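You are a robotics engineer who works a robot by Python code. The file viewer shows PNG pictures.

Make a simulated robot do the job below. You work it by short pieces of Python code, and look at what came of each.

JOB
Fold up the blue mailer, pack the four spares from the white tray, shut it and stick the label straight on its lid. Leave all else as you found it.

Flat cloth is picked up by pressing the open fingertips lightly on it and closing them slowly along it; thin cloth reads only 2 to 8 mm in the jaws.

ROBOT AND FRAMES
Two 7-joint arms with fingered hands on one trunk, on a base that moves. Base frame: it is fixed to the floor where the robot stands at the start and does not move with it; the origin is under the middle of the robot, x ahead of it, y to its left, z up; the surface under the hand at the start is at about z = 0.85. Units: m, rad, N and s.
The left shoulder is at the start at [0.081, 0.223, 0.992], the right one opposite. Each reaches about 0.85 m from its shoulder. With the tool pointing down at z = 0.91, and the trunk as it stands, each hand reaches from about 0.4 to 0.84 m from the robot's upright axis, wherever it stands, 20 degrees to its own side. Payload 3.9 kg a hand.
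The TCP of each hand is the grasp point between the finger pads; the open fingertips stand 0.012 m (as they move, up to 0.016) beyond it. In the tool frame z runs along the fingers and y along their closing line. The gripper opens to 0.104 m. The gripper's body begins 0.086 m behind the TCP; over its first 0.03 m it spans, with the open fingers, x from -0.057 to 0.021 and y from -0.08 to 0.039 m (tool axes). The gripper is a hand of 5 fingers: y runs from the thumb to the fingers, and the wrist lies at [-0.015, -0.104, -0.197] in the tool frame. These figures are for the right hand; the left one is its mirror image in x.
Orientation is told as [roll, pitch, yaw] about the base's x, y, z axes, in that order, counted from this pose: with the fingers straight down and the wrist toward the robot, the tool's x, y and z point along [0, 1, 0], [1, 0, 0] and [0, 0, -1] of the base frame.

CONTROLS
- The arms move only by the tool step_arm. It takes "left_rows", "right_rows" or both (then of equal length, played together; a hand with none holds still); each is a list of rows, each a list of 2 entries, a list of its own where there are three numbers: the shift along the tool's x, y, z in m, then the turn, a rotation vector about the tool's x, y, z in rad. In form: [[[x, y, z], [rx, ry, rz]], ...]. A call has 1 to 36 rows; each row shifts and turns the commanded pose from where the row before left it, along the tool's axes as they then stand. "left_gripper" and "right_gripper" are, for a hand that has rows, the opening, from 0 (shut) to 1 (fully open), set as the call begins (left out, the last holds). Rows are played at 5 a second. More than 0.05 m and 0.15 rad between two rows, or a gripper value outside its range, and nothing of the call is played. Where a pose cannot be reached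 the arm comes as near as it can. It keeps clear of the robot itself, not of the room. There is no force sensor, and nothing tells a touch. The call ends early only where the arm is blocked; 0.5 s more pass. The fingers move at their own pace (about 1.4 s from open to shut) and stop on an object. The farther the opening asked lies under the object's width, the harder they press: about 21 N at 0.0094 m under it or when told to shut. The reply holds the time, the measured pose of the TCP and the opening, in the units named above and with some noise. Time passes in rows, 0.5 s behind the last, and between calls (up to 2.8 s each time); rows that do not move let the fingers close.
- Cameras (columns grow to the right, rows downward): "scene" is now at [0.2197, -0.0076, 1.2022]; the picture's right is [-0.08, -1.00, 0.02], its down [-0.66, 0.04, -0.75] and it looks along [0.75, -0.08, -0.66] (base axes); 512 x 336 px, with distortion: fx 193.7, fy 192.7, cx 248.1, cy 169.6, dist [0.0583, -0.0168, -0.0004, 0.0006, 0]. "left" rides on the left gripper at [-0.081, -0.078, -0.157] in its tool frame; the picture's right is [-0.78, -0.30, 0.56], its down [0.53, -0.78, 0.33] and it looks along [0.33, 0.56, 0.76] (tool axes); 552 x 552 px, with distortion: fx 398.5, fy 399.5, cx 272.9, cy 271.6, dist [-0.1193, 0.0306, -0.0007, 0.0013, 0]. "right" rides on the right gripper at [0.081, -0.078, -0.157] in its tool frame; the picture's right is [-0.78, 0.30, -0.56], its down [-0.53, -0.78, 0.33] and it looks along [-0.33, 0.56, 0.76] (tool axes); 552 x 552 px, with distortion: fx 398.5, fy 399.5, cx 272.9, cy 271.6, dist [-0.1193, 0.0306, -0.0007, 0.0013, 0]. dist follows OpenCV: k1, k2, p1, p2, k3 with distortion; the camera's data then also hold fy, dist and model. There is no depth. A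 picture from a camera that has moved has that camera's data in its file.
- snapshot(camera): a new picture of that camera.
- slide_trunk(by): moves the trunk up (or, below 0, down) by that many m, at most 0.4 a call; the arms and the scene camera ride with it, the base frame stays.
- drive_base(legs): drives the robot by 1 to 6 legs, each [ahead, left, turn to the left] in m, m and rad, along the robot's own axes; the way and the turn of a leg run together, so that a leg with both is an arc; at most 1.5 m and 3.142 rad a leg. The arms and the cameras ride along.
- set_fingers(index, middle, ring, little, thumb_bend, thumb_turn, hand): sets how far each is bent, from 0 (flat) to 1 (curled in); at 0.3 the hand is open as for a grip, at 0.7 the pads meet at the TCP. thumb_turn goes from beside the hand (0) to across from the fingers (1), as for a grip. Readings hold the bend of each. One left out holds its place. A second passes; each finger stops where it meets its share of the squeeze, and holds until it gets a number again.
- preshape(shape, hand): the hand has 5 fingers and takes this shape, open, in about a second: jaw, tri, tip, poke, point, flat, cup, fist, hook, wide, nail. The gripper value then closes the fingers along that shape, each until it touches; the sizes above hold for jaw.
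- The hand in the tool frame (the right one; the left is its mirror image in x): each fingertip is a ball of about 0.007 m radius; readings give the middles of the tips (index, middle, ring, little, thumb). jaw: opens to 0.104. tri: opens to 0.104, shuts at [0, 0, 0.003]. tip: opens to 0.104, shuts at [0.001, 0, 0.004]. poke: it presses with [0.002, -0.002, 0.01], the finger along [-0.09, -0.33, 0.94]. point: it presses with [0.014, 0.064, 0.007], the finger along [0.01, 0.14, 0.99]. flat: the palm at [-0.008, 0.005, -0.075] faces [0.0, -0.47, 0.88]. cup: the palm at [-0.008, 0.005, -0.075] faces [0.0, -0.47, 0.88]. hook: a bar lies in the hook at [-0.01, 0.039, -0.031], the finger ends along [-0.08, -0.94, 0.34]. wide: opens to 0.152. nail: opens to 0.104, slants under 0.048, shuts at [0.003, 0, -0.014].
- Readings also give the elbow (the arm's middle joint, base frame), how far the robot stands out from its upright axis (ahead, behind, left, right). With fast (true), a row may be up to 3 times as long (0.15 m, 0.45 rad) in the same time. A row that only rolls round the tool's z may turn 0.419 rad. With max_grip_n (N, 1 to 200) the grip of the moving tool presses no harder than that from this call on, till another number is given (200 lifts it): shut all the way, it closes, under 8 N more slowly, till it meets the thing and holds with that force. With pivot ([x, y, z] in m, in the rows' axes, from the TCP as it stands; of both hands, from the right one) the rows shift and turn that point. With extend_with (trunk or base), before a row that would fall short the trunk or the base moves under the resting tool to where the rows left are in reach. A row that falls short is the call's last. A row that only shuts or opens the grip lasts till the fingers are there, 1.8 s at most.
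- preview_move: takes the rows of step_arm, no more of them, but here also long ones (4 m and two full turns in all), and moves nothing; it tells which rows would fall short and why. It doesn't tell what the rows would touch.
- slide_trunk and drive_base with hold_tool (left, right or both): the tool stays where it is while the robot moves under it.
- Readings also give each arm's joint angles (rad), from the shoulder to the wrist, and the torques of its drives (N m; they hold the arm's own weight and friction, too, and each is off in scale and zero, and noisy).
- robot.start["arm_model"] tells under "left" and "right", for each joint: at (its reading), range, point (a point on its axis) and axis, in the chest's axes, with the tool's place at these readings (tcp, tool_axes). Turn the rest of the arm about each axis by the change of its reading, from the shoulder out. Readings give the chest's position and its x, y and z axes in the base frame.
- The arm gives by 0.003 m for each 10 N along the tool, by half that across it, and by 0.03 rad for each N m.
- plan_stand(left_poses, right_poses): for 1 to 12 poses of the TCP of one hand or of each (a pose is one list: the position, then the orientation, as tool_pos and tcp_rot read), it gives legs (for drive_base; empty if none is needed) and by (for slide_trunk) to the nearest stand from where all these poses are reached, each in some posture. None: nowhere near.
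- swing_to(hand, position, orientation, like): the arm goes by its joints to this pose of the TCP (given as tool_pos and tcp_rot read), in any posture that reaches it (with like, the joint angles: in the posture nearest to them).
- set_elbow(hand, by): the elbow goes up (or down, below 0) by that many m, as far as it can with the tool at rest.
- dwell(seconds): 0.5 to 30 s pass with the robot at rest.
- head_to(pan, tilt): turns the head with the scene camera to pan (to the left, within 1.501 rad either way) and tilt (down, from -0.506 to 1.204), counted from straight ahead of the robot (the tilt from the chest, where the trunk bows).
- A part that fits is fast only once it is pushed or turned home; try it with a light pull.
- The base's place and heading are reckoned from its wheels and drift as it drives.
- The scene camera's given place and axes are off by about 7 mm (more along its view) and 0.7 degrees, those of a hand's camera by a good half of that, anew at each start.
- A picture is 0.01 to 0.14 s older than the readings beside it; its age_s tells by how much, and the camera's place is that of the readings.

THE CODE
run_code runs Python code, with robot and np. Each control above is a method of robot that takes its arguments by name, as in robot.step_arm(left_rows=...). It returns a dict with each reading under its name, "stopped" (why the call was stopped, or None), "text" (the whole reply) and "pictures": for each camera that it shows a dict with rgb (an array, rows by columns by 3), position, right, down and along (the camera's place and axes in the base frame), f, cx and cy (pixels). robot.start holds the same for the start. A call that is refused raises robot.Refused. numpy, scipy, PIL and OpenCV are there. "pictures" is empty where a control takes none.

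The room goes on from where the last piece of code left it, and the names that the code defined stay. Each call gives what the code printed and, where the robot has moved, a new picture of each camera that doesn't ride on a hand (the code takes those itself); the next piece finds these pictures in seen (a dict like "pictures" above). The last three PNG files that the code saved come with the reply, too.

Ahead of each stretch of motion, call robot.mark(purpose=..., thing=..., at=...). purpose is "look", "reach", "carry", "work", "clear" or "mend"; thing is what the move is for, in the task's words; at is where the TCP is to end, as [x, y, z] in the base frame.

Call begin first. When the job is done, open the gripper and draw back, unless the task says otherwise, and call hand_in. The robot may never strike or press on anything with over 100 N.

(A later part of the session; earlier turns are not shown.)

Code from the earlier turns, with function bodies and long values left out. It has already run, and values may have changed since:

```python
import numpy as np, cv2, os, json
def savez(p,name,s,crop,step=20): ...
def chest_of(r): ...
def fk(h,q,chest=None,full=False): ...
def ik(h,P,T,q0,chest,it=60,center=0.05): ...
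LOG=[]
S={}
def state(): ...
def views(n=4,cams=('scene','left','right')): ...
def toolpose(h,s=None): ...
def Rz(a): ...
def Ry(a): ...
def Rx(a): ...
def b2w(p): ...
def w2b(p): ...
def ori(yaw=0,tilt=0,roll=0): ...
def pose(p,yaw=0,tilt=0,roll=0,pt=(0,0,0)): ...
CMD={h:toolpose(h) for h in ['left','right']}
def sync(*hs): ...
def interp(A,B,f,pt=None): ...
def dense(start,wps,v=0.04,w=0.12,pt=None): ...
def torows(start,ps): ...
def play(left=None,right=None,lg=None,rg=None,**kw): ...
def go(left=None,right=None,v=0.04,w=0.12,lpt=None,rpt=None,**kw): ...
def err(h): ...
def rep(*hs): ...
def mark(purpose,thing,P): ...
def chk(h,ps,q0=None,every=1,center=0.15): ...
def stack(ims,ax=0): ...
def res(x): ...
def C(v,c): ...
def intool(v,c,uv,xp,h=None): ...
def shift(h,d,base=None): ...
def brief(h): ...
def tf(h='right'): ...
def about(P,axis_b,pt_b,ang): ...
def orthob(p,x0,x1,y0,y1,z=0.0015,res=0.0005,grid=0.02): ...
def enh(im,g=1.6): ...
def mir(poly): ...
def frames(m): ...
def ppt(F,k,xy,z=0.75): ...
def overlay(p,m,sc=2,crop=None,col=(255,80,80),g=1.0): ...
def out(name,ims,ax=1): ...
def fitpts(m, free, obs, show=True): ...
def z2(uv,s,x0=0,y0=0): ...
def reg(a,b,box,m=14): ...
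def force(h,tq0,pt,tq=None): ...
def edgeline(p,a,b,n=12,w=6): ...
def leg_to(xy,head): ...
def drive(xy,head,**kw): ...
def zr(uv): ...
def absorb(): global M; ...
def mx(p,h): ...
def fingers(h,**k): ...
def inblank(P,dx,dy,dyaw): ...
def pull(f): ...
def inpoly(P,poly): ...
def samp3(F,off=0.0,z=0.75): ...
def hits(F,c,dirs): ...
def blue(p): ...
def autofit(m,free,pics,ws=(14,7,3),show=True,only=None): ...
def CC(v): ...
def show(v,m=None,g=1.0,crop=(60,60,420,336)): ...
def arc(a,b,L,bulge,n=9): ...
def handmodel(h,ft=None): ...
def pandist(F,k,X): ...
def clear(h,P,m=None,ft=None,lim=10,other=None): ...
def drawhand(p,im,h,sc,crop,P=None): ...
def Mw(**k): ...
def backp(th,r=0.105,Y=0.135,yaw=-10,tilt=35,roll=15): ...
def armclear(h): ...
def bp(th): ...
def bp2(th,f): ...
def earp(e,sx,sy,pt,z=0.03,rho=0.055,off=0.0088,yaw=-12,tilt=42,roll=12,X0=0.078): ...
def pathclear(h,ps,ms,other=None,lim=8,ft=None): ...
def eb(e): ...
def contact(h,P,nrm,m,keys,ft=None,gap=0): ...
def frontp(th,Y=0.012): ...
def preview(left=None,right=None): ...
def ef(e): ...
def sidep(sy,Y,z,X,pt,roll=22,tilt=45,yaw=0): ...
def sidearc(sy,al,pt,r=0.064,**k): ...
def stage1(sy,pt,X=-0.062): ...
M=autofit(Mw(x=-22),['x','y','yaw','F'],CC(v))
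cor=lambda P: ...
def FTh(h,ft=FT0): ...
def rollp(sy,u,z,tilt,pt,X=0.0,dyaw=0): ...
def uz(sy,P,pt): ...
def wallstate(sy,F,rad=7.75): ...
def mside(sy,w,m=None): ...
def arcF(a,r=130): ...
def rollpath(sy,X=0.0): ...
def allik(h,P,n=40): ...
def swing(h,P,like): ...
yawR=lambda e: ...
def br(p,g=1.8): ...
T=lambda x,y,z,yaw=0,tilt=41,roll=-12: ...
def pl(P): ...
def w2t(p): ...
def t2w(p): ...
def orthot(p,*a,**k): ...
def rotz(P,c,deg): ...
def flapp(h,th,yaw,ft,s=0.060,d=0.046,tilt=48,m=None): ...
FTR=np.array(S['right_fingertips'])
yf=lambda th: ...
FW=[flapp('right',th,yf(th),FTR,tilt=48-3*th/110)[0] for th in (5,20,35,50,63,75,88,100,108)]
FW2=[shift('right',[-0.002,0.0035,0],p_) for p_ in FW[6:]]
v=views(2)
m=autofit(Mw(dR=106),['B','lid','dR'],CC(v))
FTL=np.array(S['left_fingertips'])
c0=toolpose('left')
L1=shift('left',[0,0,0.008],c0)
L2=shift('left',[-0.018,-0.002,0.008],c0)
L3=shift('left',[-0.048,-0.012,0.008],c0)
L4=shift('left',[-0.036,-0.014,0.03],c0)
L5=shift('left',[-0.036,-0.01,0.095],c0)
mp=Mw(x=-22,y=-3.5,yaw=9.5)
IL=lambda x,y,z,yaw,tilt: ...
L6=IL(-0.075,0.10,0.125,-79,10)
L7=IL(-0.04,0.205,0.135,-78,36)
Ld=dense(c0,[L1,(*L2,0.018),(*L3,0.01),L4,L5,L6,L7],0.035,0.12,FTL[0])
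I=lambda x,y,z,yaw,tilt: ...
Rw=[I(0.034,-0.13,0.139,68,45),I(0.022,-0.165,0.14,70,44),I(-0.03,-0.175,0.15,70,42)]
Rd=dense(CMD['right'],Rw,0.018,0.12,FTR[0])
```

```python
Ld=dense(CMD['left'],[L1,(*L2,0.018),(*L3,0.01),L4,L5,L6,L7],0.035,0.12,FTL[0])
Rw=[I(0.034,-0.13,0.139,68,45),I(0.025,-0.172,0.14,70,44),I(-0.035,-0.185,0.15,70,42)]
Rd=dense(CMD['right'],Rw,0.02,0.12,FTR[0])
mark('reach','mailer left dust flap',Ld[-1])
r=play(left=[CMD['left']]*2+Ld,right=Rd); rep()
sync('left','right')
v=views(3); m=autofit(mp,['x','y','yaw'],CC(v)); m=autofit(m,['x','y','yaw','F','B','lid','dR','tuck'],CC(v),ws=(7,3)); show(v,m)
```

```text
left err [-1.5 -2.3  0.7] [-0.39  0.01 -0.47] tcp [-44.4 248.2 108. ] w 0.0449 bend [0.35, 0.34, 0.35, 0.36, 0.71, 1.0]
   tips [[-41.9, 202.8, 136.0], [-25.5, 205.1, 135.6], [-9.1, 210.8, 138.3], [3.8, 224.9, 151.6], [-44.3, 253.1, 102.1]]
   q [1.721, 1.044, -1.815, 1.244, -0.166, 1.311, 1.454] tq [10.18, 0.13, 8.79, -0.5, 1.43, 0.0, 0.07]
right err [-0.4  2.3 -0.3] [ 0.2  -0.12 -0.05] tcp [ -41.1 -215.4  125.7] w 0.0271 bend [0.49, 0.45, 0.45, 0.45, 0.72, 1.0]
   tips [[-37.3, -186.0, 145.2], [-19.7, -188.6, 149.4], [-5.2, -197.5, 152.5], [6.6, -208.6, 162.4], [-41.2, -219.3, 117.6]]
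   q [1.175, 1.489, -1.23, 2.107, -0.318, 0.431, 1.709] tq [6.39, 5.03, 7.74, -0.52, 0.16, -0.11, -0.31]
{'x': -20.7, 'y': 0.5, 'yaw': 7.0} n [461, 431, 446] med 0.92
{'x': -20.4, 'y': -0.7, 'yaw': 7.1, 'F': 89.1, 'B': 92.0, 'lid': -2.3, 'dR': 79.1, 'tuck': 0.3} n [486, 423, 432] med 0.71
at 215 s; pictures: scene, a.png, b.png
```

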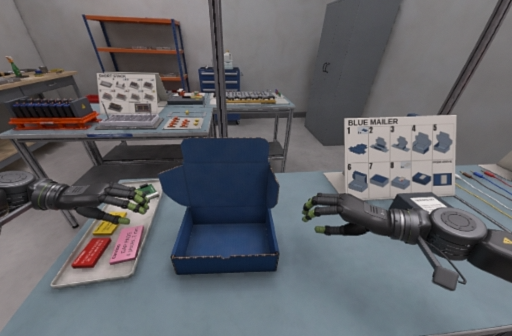

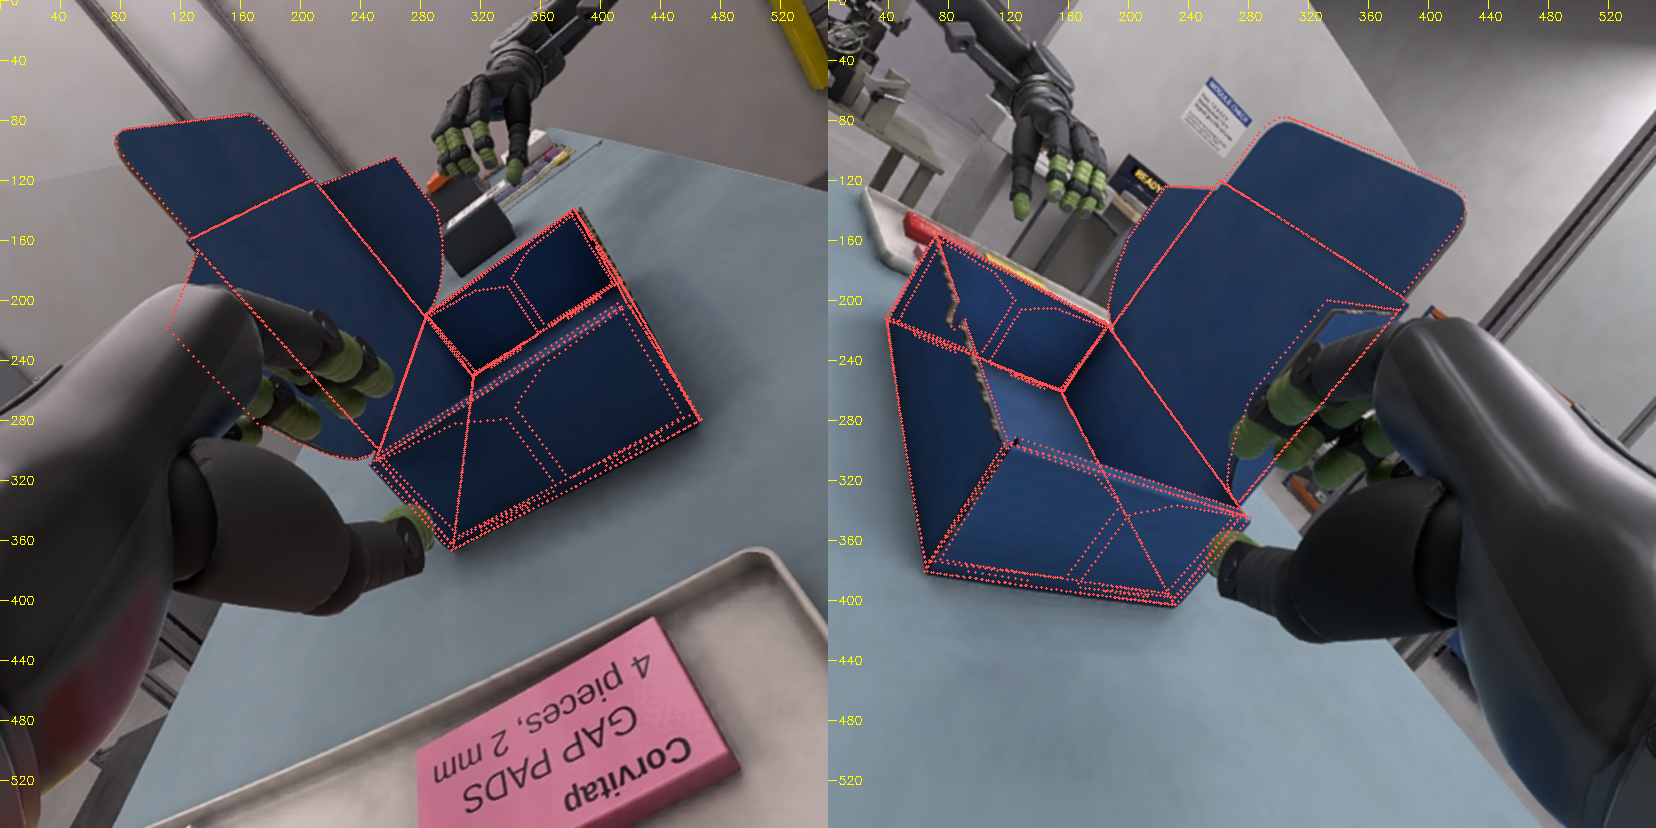

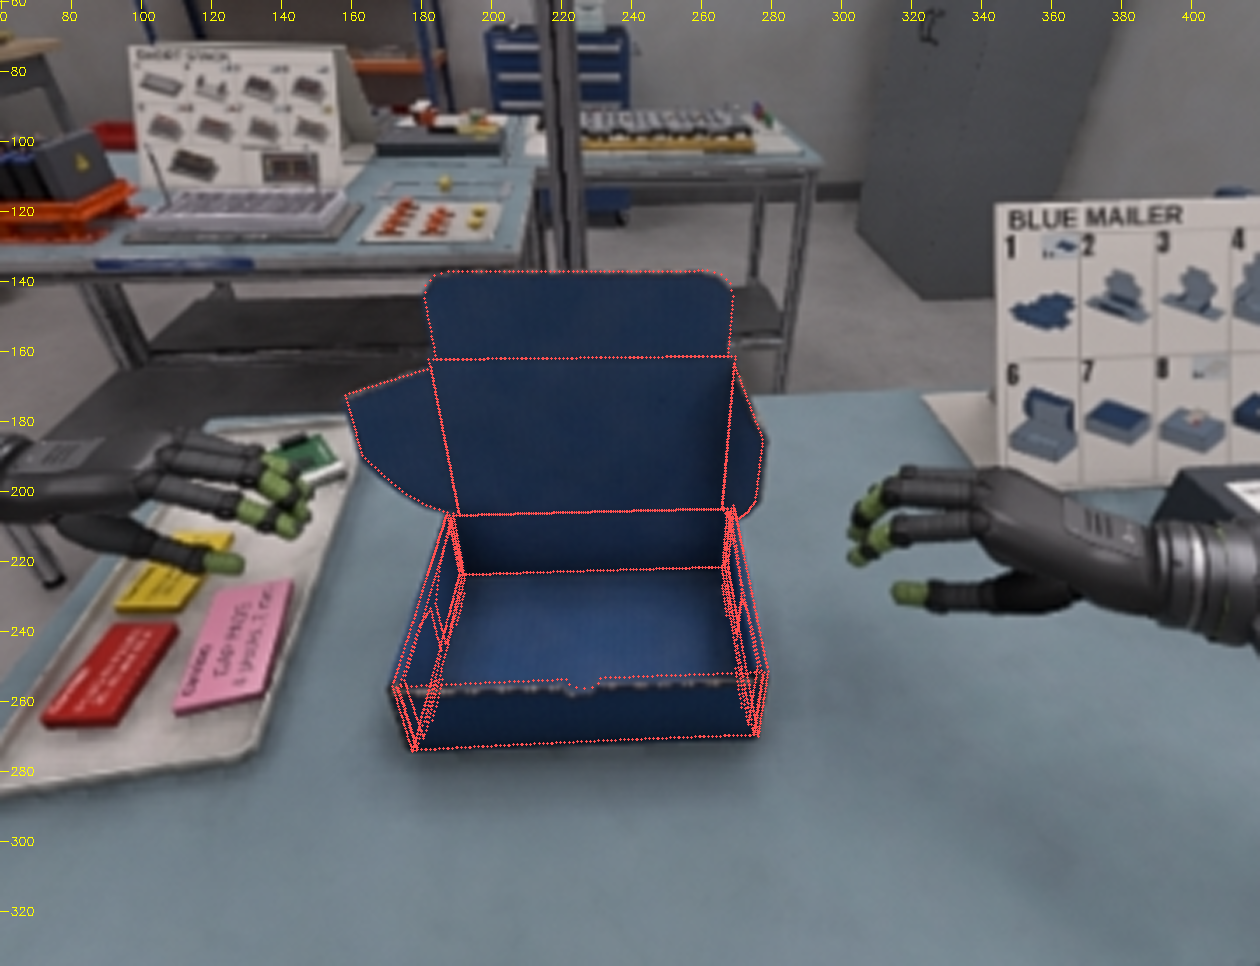

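```python
M.update(x=-20.6,y=0,yaw=7.05,B=88.5,lid=1.5,dR=76,tuck=-2,F=87.5); absorb()
FTR=np.array(S['right_fingertips']); FTL=np.array(S['left_fingertips']); MR=FTR[1]; print(FTR,FTL)
qA=np.array(S['right_joint angles'])
H=pose([0.018,0.0,0.0],40,-7,0,pt=MR); print(clear('right',H,M,lim=16))
for (x,y,z,yw,tl) in ((-0.03,-0.09,0.15,35,15),(-0.05,-0.11,0.15,25,25),(-0.01,-0.04,0.14,40,5)):
    B=pose([x,y,z],yw,tl,0,pt=MR)
    q0=qA.copy(); q0[4:]=[0.5,-0.7,0.8]
    qB,e,m_,_=ik('right',B[0],B[1],q0,chest_of(S),center=0.0)
    ps=[fk('right',qA+(qB-qA)*f,chest_of(S))[:2] for f in np.linspace(0,1,11)]
    print(qB.round(2),round(e,4),'z',[int(w2b(p[0])[2]*1000) for p in ps],pathclear('right',ps,M,lim=30))
    chk('right',[H],qB,center=0.03)
yf=lambda th: float(np.interp(th,[0,60,90,110],[85,86,80,66]))
FWL=[]
for th in (5,20,35,50,63,75,88,100,108):
    P,mm,dd=flapp('left',th,yf(th),FTL,tilt=48-3*th/110); FWL.append(P); print(th,np.round(w2b(P[0]+P[1]@FTL[0]),3),clear('left',P,mm,FTL,lim=5,other=H))
IL=lambda x,y,z,yaw,tilt: pose([x,y,z],yaw,tilt,0,pt=FTL[0])
ApL=[IL(0.03,0.21,0.136,-85,44),IL(0.102,0.205,0.136,-85,48),IL(0.102,0.205,0.136,-85,48),IL(0.102,0.16,0.136,-85,48)]
chk('left',ApL+FWL,every=2,center=0.03); preview(left=dense(CMD['left'],ApL+FWL[:2]))
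```

```text
[[ 0.0065  0.0345  0.005 ]
 [-0.0109  0.04    0.0043]
 [-0.0276  0.0395 -0.0003]
 [-0.0425  0.0415 -0.0119]
 [-0.0012 -0.0082  0.0035]] [[-0.0067  0.0528  0.0041]
 [ 0.0098  0.0534  0.005 ]
 [ 0.027   0.0532  0.0015]
 [ 0.0425  0.0521 -0.0159]
 [ 0.0011 -0.0073  0.0019]]
{'middletip:base': -6, 'indextip:base': -6, 'middletip:table': -6, 'indextip:table': -6, 'ringtip:base': -3, 'thumbtip:base': -3, 'ringtip:table': -1, 'thumbtip:table': -1, 'index:base': 1, 'middle:base': 2, 'index:table': 3, 'middle:table': 4, 'ring:base': 6, 'thumb:base': 6, 'littletip:base': 8, 'ring:table': 8, 'thumb:table': 8, 'littletip:table': 10}
[ 1.44  0.9  -1.09  2.4   0.98 -1.3   0.92] 0.0 z [127, 160, 186, 204, 213, 213, 206, 193, 177, 160, 143] {'thumbtip:dR': (-7, 6), 'ring:dR': (-1, 8), 'little:dR': (-1, 9), 'ringtip:dR': (0, 7), 'littletip:dR': (0, 9), 'thumb:dR': (2, 6), 'middletip:dR': (5, 7), 'middle:dR': (9, 7), 'indextip:dR': (15, 6), 'index:dR': (21, 7), 'middletip:lid': (23, 6), 'middletip:tuck': (25, 6), 'ringtip:lid': (26, 6), 'middle:lid': (27, 6), 'middle:tuck': (29, 6), 'ring:lid': (29, 7)}
0 [ 1.39  0.46 -1.35  1.85  1.02 -1.32  0.71] e 0.0000 m 0.66 elbow [-0.14 -0.37  0.18] wrist [-0.07 -0.08  0.22]
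[ 1.34  0.94 -1.14  2.51  0.6  -1.42  1.2 ] 0.0502 z [127, 152, 173, 187, 194, 195, 189, 178, 164, 148, 132] {'middletip:dR': (-4, 8), 'middle:dR': (-3, 8), 'indextip:dR': (-1, 6), 'index:dR': (1, 7), 'thumbtip:dR': (4, 6), 'ringtip:dR': (11, 9), 'ring:dR': (12, 9), 'thumb:dR': (13, 6), 'littletip:dR': (27, 9), 'little:dR': (30, 9)}
0 [ 1.4   0.47 -1.36  1.85  1.02 -1.31  0.72] e 0.0000 m 0.66 elbow [-0.14 -0.37  0.18] wrist [-0.07 -0.08  0.22]
[ 1.52  0.66 -1.13  2.15  1.13 -1.41  0.78] 0.0 z [127, 161, 187, 204, 211, 208, 198, 184, 167, 152, 140] {'thumb:dR': (-9, 6), 'index:lid': (-7, 6), 'middle:lid': (-7, 7), 'index:tuck': (-6, 6), 'indextip:lid': (-5, 5), 'middle:tuck': (-5, 7), 'indextip:tuck': (-3, 5), 'middletip:lid': (-3, 7), 'ring:lid': (-3, 7), 'thumbtip:dR': (-2, 6), 'ring:tuck': (-2, 7), 'littletip:lid': (-1, 8), 'little:lid': (0, 8), 'little:dR': (0, 8), 'indextip:dR': (2, 5), 'ring:dR': (2, 7), 'ringtip:lid': (4, 7), 'middle:dR': (8, 6), 'ringtip:dR': (9, 7), 'littletip:dR': (9, 7), 'middletip:dR': (10, 6), 'index:dR': (11, 5), 'middletip:tuck': (12, 6), 'little:tuck': (12, 8), 'thumbtip:lid': (15, 6), 'ringtip:tuck': (21, 6), 'littletip:tuck': (21, 7), 'thumb:lid': (24, 6), 'palm:dR': (26, 8)}
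0 [ 1.38  0.46 -1.34  1.85  1.01 -1.33  0.71] e 0.0000 m 0.66 elbow [-0.14 -0.37  0.17] wrist [-0.07 -0.08  0.22]
5 [0.085 0.159 0.137] {'index:dL': 0, 'indextip:dL': 1, 'other indextip-palm': 154}
20 [0.072 0.158 0.137] {'indextip:dL': 0, 'index:dL': 1, 'other indextip-palm': 147}
35 [0.06  0.154 0.137] {'indextip:dL': 0, 'index:dL': 3, 'other indextip-palm': 139}
50 [0.05  0.147 0.137] {'indextip:dL': 0, 'index:dL': 4, 'other indextip-palm': 129}
63 [0.043 0.139 0.137] {'indextip:dL': 0, 'other indextip-palm': 120}
75 [0.039 0.131 0.137] {'indextip:dL': 0, 'middletip:dL': 5, 'other indextip-palm': 111}
88 [0.036 0.121 0.137] {'indextip:dL': 0, 'middletip:dL': 2, 'other indextip-palm': 101}
100 [0.035 0.111 0.137] {'indextip:dL': 0, 'middletip:dL': 1, 'other indextip-palm': 92}
108 [0.036 0.104 0.137] {'middletip:dL': 0, 'indextip:dL': 0, 'ringtip:dL': 4, 'other indextip-palm': 87}
0 [ 1.58  0.94 -1.72  1.02 -0.06  1.43  1.37] e 0.0000 m 0.58 elbow [-0.27  0.45  0.23] wrist [0.03 0.46 0.17]
1 [ 1.5   0.45 -1.65  0.13 -0.01  1.84  1.37] e 0.0021 m 0.09 elbow [-0.17  0.33  0.2 ] wrist [0.1  0.46 0.15]
2 [ 1.5   0.45 -1.61  0.13 -0.04  1.84  1.37] e 0.0021 m 0.09 elbow [-0.17  0.33  0.2 ] wrist [0.1  0.46 0.15]
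4 [ 1.49  0.7  -1.56  0.75 -0.09  1.46  1.4 ] e 0.0000 m 0.54 elbow [-0.21  0.4   0.21] wrist [0.09 0.41 0.16]
6 [ 1.47  0.8  -1.53  0.96 -0.13  1.37  1.43] e 0.0000 m 0.64 elbow [-0.24  0.42  0.21] wrist [0.06 0.41 0.16]
8 [ 1.45  0.86 -1.5   1.12 -0.16  1.27  1.45] e 0.0000 m 0.74 elbow [-0.25  0.44  0.21] wrist [0.04 0.39 0.16]
10 [ 1.42  0.95 -1.47  1.34 -0.19  1.06  1.49] e 0.0000 m 0.95 elbow [-0.27  0.45  0.21] wrist [0.01 0.37 0.17]
12 [ 1.38  1.08 -1.45  1.65 -0.21  0.65  1.54] e 0.0000 m 0.87 elbow [-0.31  0.48  0.21] wrist [-0.04  0.35  0.17]
every row is in reach
at 215 s; pictures: scene
```

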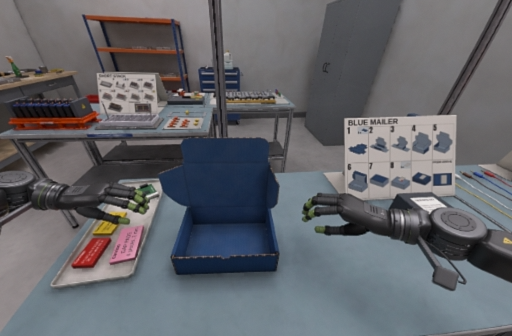

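```python
for (x,y,z,yw,tl) in ((-0.035,-0.16,0.15,42,38),(-0.035,-0.16,0.15,42,44),(-0.04,-0.15,0.15,45,34)):
    B=pose([x,y,z],yw,tl,0,pt=MR)
    q0=qA.copy(); q0[4:]=[-0.1,-0.5,1.5]
    qB,e,m_,_=ik('right',B[0],B[1],q0,chest_of(S),center=0.0)
    ps=[fk('right',qA+(qB-qA)*f,chest_of(S))[:2] for f in np.linspace(0,1,11)]
    print(qB.round(2),round(e,4),'z',[int(w2b(p[0])[2]*1000) for p in ps],pathclear('right',ps,M,lim=35))
B=pose([-0.035,-0.16,0.15],42,41,0,pt=MR)
q0=qA.copy(); q0[4:]=[-0.1,-0.5,1.5]; qB,e,m_,_=ik('right',B[0],B[1],q0,chest_of(S),center=0.0)
H=pose([0.018,0.0,0.0],40,-8,0,pt=MR)
Rw=[pose([-0.03,-0.08,0.14],41,22,0,pt=MR),pose([0.0,-0.02,0.115],40,3,0,pt=MR),pose([0.016,0.0,0.07],40,-8,0,pt=MR),pose([0.018,0.0,0.02],40,-8,0,pt=MR),(*H,0.008)]
Rd=dense(B,Rw,0.03,0.11,MR); print(len(Rd),pathclear('right',Rd[:-4],M,lim=22)); chk('right',Rd,qB,every=2,center=0.03)
```

```text
[ 1.19  1.46 -1.23  2.48  0.47 -0.4   1.01] 0.0 z [127, 138, 147, 154, 158, 159, 158, 154, 147, 139, 128] {}
[ 1.13  1.48 -1.28  2.48 -0.07 -0.32  1.46] 0.0 z [127, 130, 131, 133, 134, 134, 133, 132, 130, 128, 125] {}
[ 1.26  1.43 -1.22  2.47  0.8  -0.45  0.74] 0.0 z [127, 144, 157, 167, 173, 174, 172, 165, 156, 144, 131] {}
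15 {}
0 [ 1.26  1.37 -1.27  2.5   0.49 -0.52  1.01] e 0.0000 m 0.02 elbow [-0.35 -0.57  0.23] wrist [-0.21 -0.3   0.22]
2 [ 1.41  1.14 -1.27  2.47  0.76 -0.86  0.91] e 0.0000 m 0.04 elbow [-0.27 -0.54  0.22] wrist [-0.19 -0.25  0.26]
4 [ 1.52  0.91 -1.29  2.36  0.92 -1.09  0.9 ] e 0.0000 m 0.15 elbow [-0.21 -0.49  0.23] wrist [-0.17 -0.2   0.28]
6 [ 1.6   0.72 -1.33  2.18  1.07 -1.23  0.86] e 0.0000 m 0.33 elbow [-0.17 -0.44  0.24] wrist [-0.13 -0.15  0.3 ]
8 [ 1.64  0.55 -1.39  1.97  1.19 -1.3   0.8 ] e 0.0000 m 0.55 elbow [-0.14 -0.4   0.25] wrist [-0.09 -0.1   0.3 ]
10 [ 1.61  0.47 -1.46  1.85  1.2  -1.28  0.76] e 0.0000 m 0.67 elbow [-0.13 -0.37  0.24] wrist [-0.07 -0.08  0.26]
12 [ 1.55  0.47 -1.5   1.84  1.13 -1.24  0.76] e 0.0000 m 0.67 elbow [-0.13 -0.37  0.22] wrist [-0.07 -0.08  0.23]
14 [ 1.52  0.47 -1.5   1.84  1.1  -1.23  0.77] e 0.0000 m 0.68 elbow [-0.14 -0.37  0.21] wrist [-0.07 -0.08  0.22]
at 215 s; pictures: none, as the robot has not moved
```

```python
B=pose([-0.025,-0.175,0.15],46,42,0,pt=MR)
q0=qA.copy(); q0[4:]=[-0.1,-0.5,1.5]; qB,e,m_,_=ik('right',B[0],B[1],q0,chest_of(S),center=0.0); print(qB.round(2))
ps=[fk('right',qA+(qB-qA)*f,chest_of(S))[:2] for f in np.linspace(0,1,11)]; c1=pathclear('right',ps,M,lim=40)
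H=pose([0.018,0.0,0.0],45,-8,0,pt=MR)
Rw=[pose([-0.032,-0.09,0.14],46,24,0,pt=MR),pose([0.0,-0.02,0.115],45,3,0,pt=MR),pose([0.016,0.0,0.07],45,-8,0,pt=MR),pose([0.018,0.0,0.02],45,-8,0,pt=MR),(*H,0.008)]
Rd=dense(B,Rw,0.03,0.11,MR); c2=pathclear('right',Rd[:-4],M,lim=30); print(c1,c2); chk('right',Rd,qB,every=3,center=0.03)
ApL=[IL(0.03,0.207,0.136,-80,44),IL(0.104,0.204,0.136,-77,48),IL(0.104,0.204,0.136,-77,48),IL(0.104,0.175,0.136,-80,48),IL(0.102,0.158,0.136,-83,48)]
Ld=dense(CMD['left'],ApL,0.018,0.12,FTL[0]); c3=pathclear('left',Ld,M,lim=25); print(len(Ld),c3); chk('left',Ld,every=3,center=0.03)
if min([x[0] for x in list(c1.values())+list(c2.values())]+[99])>=14 and min(x[0] for x in c3.values())>=5:
    mark('reach','mailer base (to hold it)',H)
    r=swing('right',B,qB); print(S['right_joint angles'])
    r=play(left=[CMD['left']]*(len(Rd)-len(Ld)+2)+Ld,right=Rd); rep()
    v=views(2); m=autofit(M,['x','y','yaw'],CC(v),ws=(7,3)); show(v,m)
```

```text
[ 1.18  1.51 -1.28  2.38  0.41 -0.14  1.02]
{} {'littletip:dR': (26, 2), 'little:dR': (27, 2), 'little:lid': (28, 9), 'little:B': (29, 9), 'palm:lid': (29, 9)}
0 [ 1.34  1.41 -1.34  2.42  0.73 -0.37  0.77] e 0.0000 m 0.09 elbow [-0.35 -0.57  0.23] wrist [-0.19 -0.32  0.22]
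3 [ 1.53  1.   -1.32  2.35  1.   -0.94  0.76] e 0.0000 m 0.17 elbow [-0.23 -0.51  0.23] wrist [-0.16 -0.22  0.28]
6 [ 1.65  0.65 -1.37  2.06  1.2  -1.2   0.72] e 0.0000 m 0.45 elbow [-0.16 -0.43  0.25] wrist [-0.11 -0.13  0.31]
9 [ 1.61  0.49 -1.47  1.83  1.25 -1.24  0.64] e 0.0000 m 0.68 elbow [-0.14 -0.38  0.24] wrist [-0.06 -0.08  0.26]
12 [ 1.54  0.49 -1.5   1.82  1.16 -1.2   0.65] e 0.0000 m 0.69 elbow [-0.14 -0.38  0.22] wrist [-0.06 -0.08  0.23]
13 [ 1.52  0.49 -1.5   1.82  1.15 -1.19  0.65] e 0.0000 m 0.69 elbow [-0.14 -0.38  0.21] wrist [-0.06 -0.08  0.22]
11 {'index:dL': (9, 10), 'indextip:dL': (14, 10), 'middletip:dL': (25, 3)}
0 [ 1.64  1.03 -1.74  1.19 -0.12  1.3   1.43] e 0.0000 m 0.71 elbow [-0.29  0.47  0.25] wrist [0.01 0.46 0.19]
3 [ 1.51  0.93 -1.6   1.02 -0.08  1.32  1.41] e 0.0000 m 0.69 elbow [-0.27  0.45  0.22] wrist [0.03 0.46 0.16]
6 [ 1.46  0.76 -1.51  0.73 -0.1   1.41  1.41] e 0.0000 m 0.59 elbow [-0.23  0.41  0.2 ] wrist [0.07 0.46 0.15]
9 [ 1.45  0.71 -1.47  0.73 -0.15  1.42  1.43] e 0.0000 m 0.59 elbow [-0.22  0.4   0.2 ] wrist [0.08 0.43 0.15]
10 [ 1.45  0.65 -1.46  0.68 -0.17  1.46  1.43] e 0.0000 m 0.54 elbow [-0.21  0.39  0.2 ] wrist [0.09 0.41 0.15]
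[1.232, 1.525, -1.337, 2.389, 0.323, -0.136, 1.105]
left err [ 0.7 -0.1 -1.3] [ 0.17 -0.09  0.31] tcp [104.7 196.8  98.2] w 0.0449 bend [0.35, 0.34, 0.35, 0.36, 0.71, 1.0]
   tips [[102.9, 157.8, 134.6], [119.4, 158.8, 134.4], [136.1, 163.7, 136.7], [149.7, 179.2, 147.6], [105.4, 200.4, 91.5]]
   q [1.545, 0.681, -1.693, 0.742, 0.021, 1.419, 1.368] tq [13.5, 2.75, 6.67, -0.3, 1.4, 0.13, 0.12]
right err [1.7 3.8 7.1] [ 1.08 -0.92  0.11] tcp [-15.6 -16.1  16.9] w 0.0256 bend [0.51, 0.45, 0.45, 0.45, 0.72, 1.0]
   tips [[1.7, 10.6, 8.9], [18.8, 3.1, 9.4], [31.7, -7.8, 12.6], [44.6, -16.0, 23.9], [-20.8, -23.0, 14.4]]
   q [1.644, 0.506, -1.62, 1.854, 1.194, -1.091, 0.703] tq [7.69, 0.29, 1.76, -2.0, -0.35, -0.61, -0.42]
{'x': 0.1, 'y': 1.0, 'yaw': -0.4} n [180, 155, 392] med 0.46
at 222 s; pictures: scene, a.png, b.png
```

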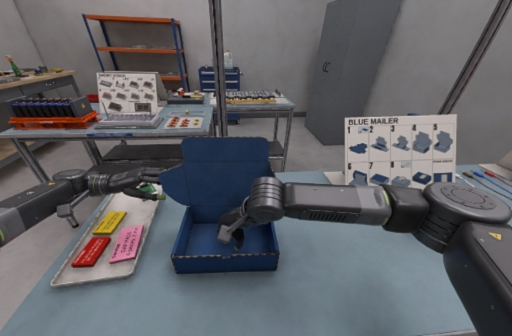

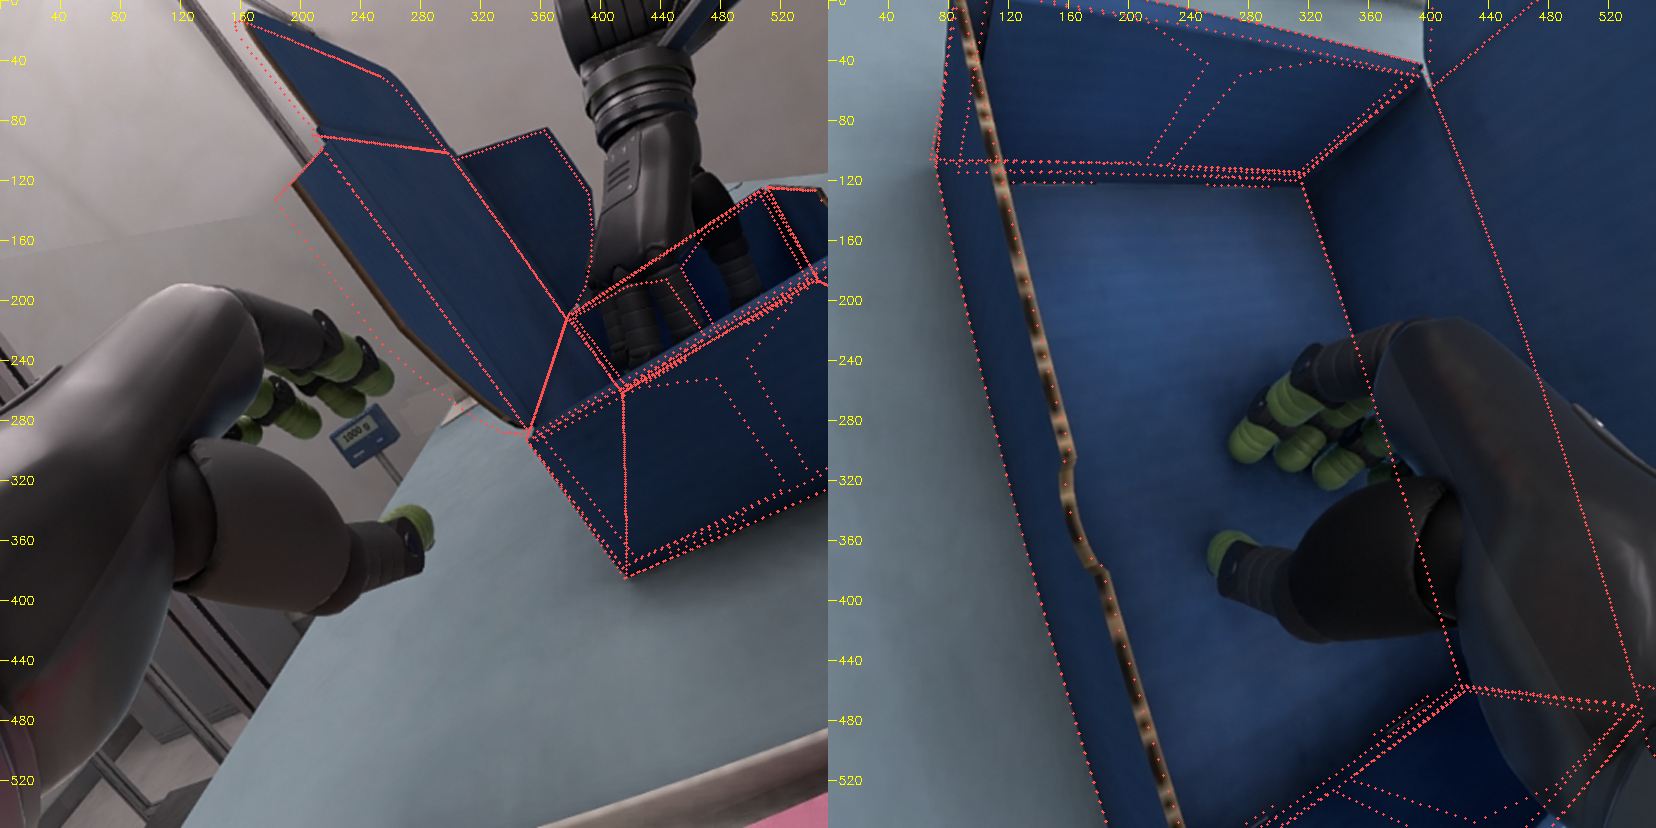

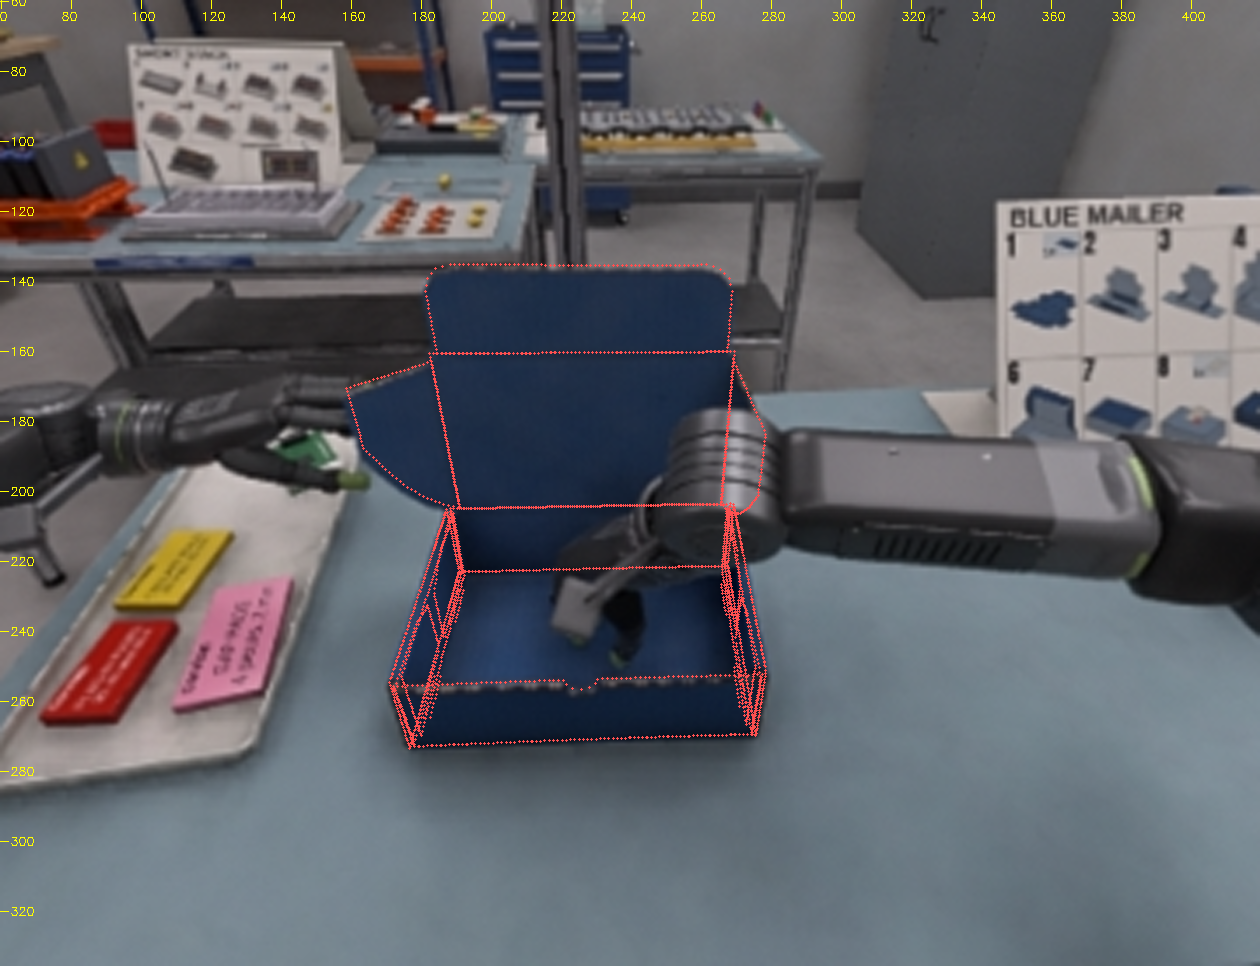

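```python
yf=lambda th: float(np.interp(th,[0,60,90,110],[84,86,79,63]))
FWL=[shift('left',[-0.002,-0.002*th/100,0.001],flapp('left',th,yf(th),FTL,tilt=48-3*th/110)[0]) for th in (5,20,35,50,63,75,88,99,106)]
mark('work','mailer left dust flap',FWL[-1])
r=go(left=FWL,v=0.015,lpt=FTL[0]); rep('left')
v=views(2); m=autofit(Mw(dL=104),['B','lid','dL'],CC(v)); show(v,m)
out('c.png',savez(br(C(v,'right'),1.8),'tmp.jpg',3.5,(60,20,400,180),20))
```

```text
left err [ 0.7  2.4 -0.4] [0.23 0.23 0.28] tcp [ 24.1 145.8 102.8] w 0.0449 bend [0.35, 0.35, 0.35, 0.36, 0.71, 1.0]
   tips [[33.2, 106.6, 136.6], [49.0, 112.0, 134.5], [64.7, 121.4, 139.2], [73.5, 139.7, 150.7], [23.6, 149.8, 96.3]]
   q [1.606, 1.107, -1.74, 1.703, 0.019, 0.592, 1.382] tq [9.88, -0.81, 9.68, 0.92, 0.68, 0.34, 0.03]
{'B': 89.3, 'lid': 3.6, 'dL': 116.2} n [226, 163, 406] med 0.72
at 224 s; pictures: scene, a.png, b.png, c.png
```

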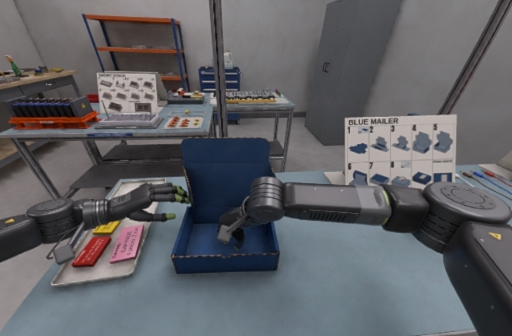

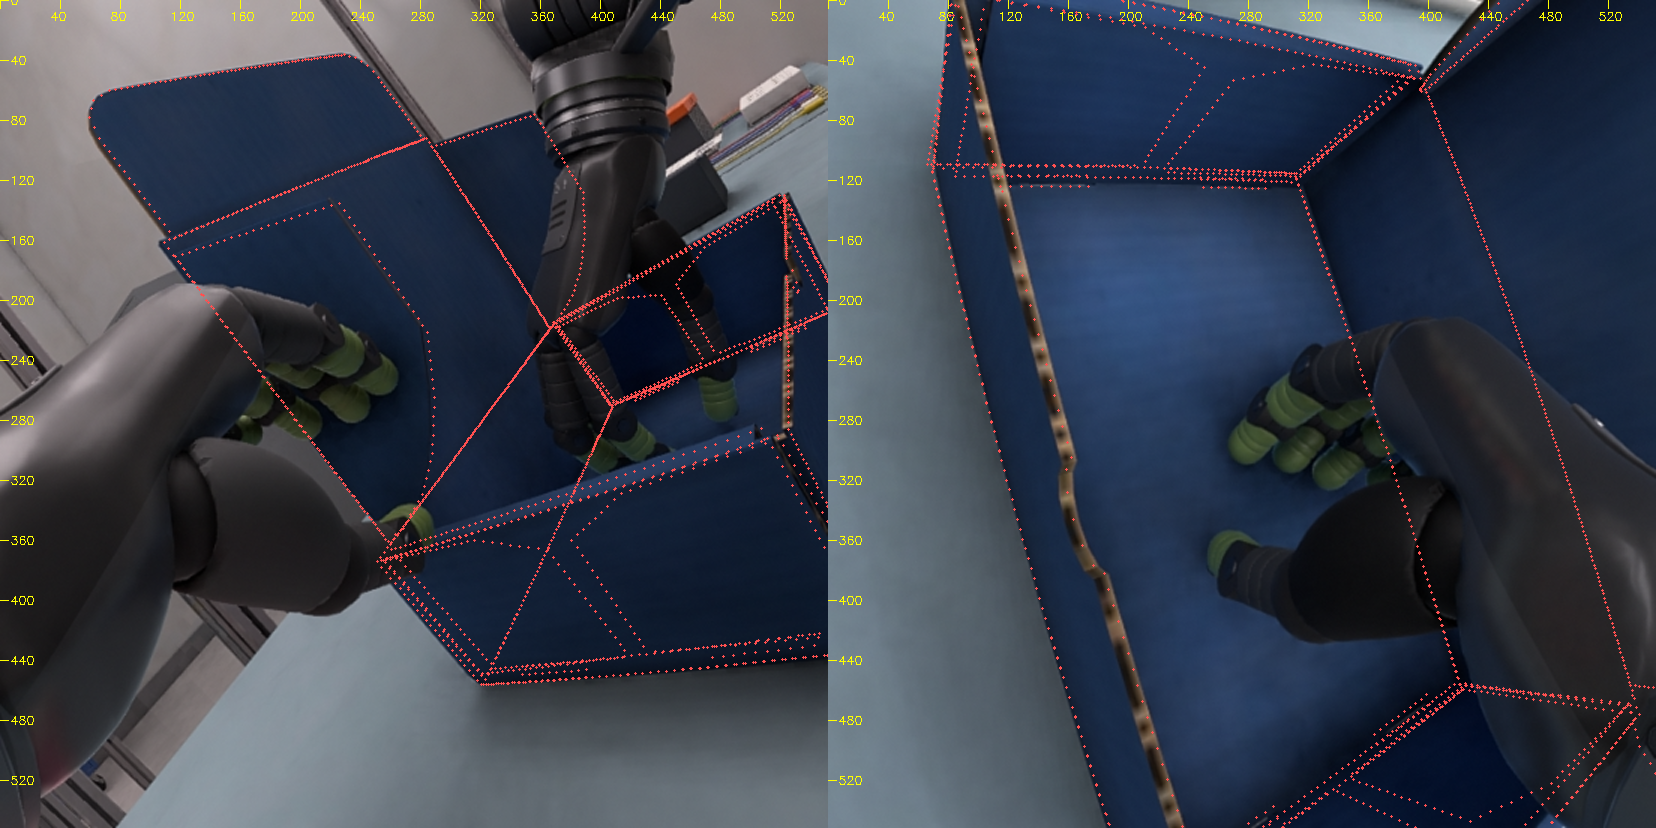

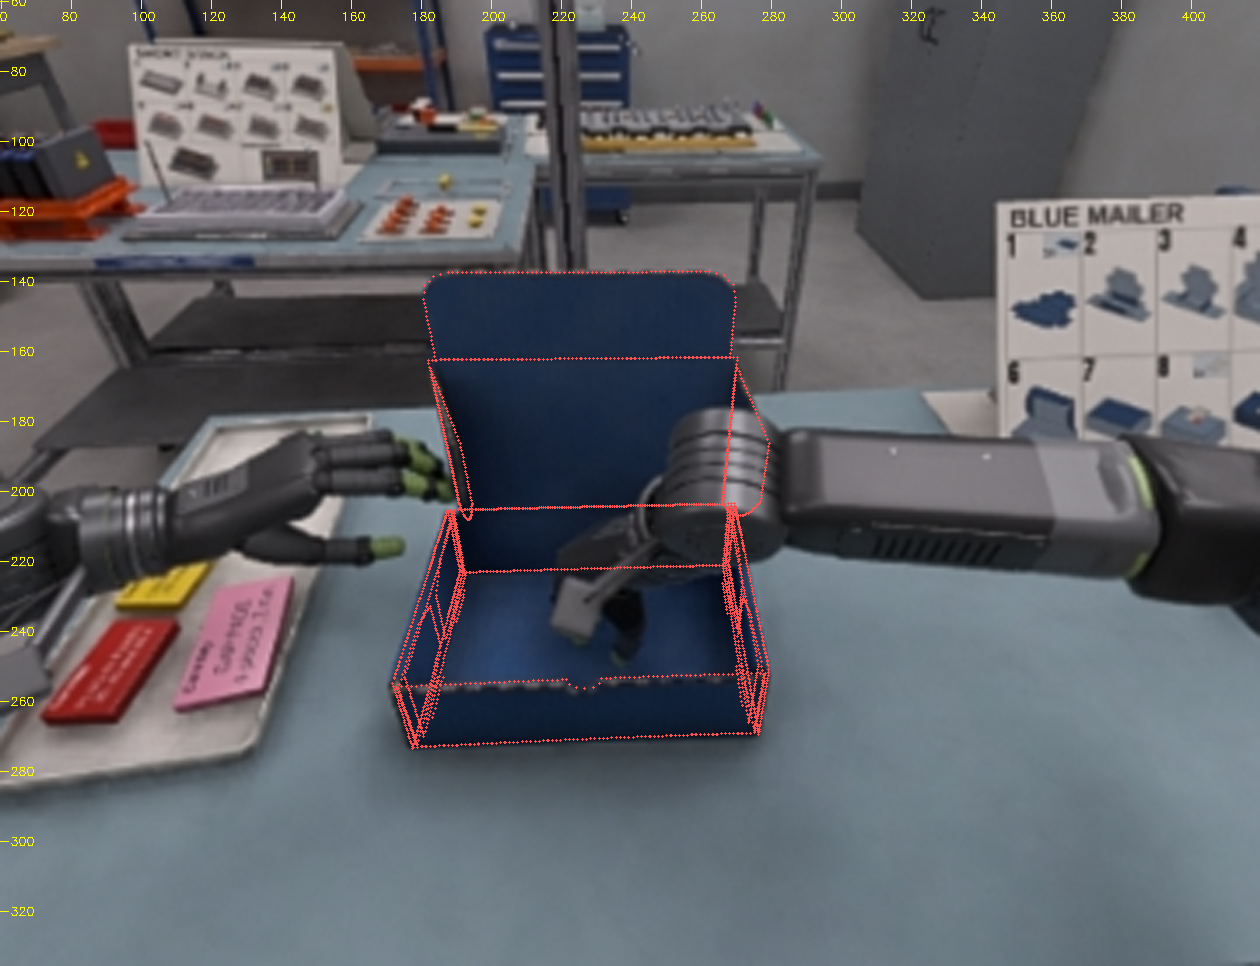

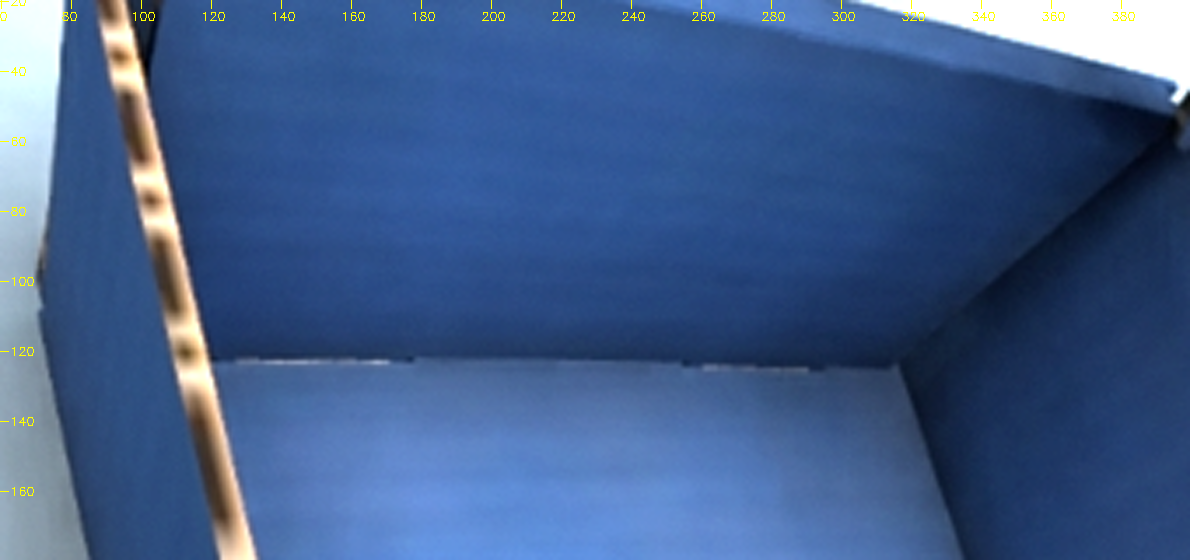

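```python
M.update(dL=72)
for i in range(len(LOG)-8,len(LOG)): print(i,LOG[i]['S']['time'],end='; ')
vv=[x for x in LOG if abs(x['S']['time']-215)<1.0][0]
pa=C(vv,'left'); pb=C(vv,'scene'); pc=C(LOG[-2],'scene'); pd=C([x for x in LOG if abs(x['S']['time']-205)<1.0][0],'scene')
out('a.png',savez(pa,'tmp.jpg',3.5,(230,340,552,552),20))
out('b.png',[savez(pb,'tmp.jpg',8,(50,170,170,295),10),savez(pc,'tmp.jpg',8,(50,170,170,295),10)])
pe=C(vv,'right'); out('c.png',savez(pe,'tmp.jpg',6,(10,110,210,230),10))
```

```text
69 195.5; 70 199.2; 71 204.7; 72 206.6; 73 210.5; 74 215.3; 75 221.6; 76 224.4;
at 224 s; pictures: a.png, b.png, c.png
```

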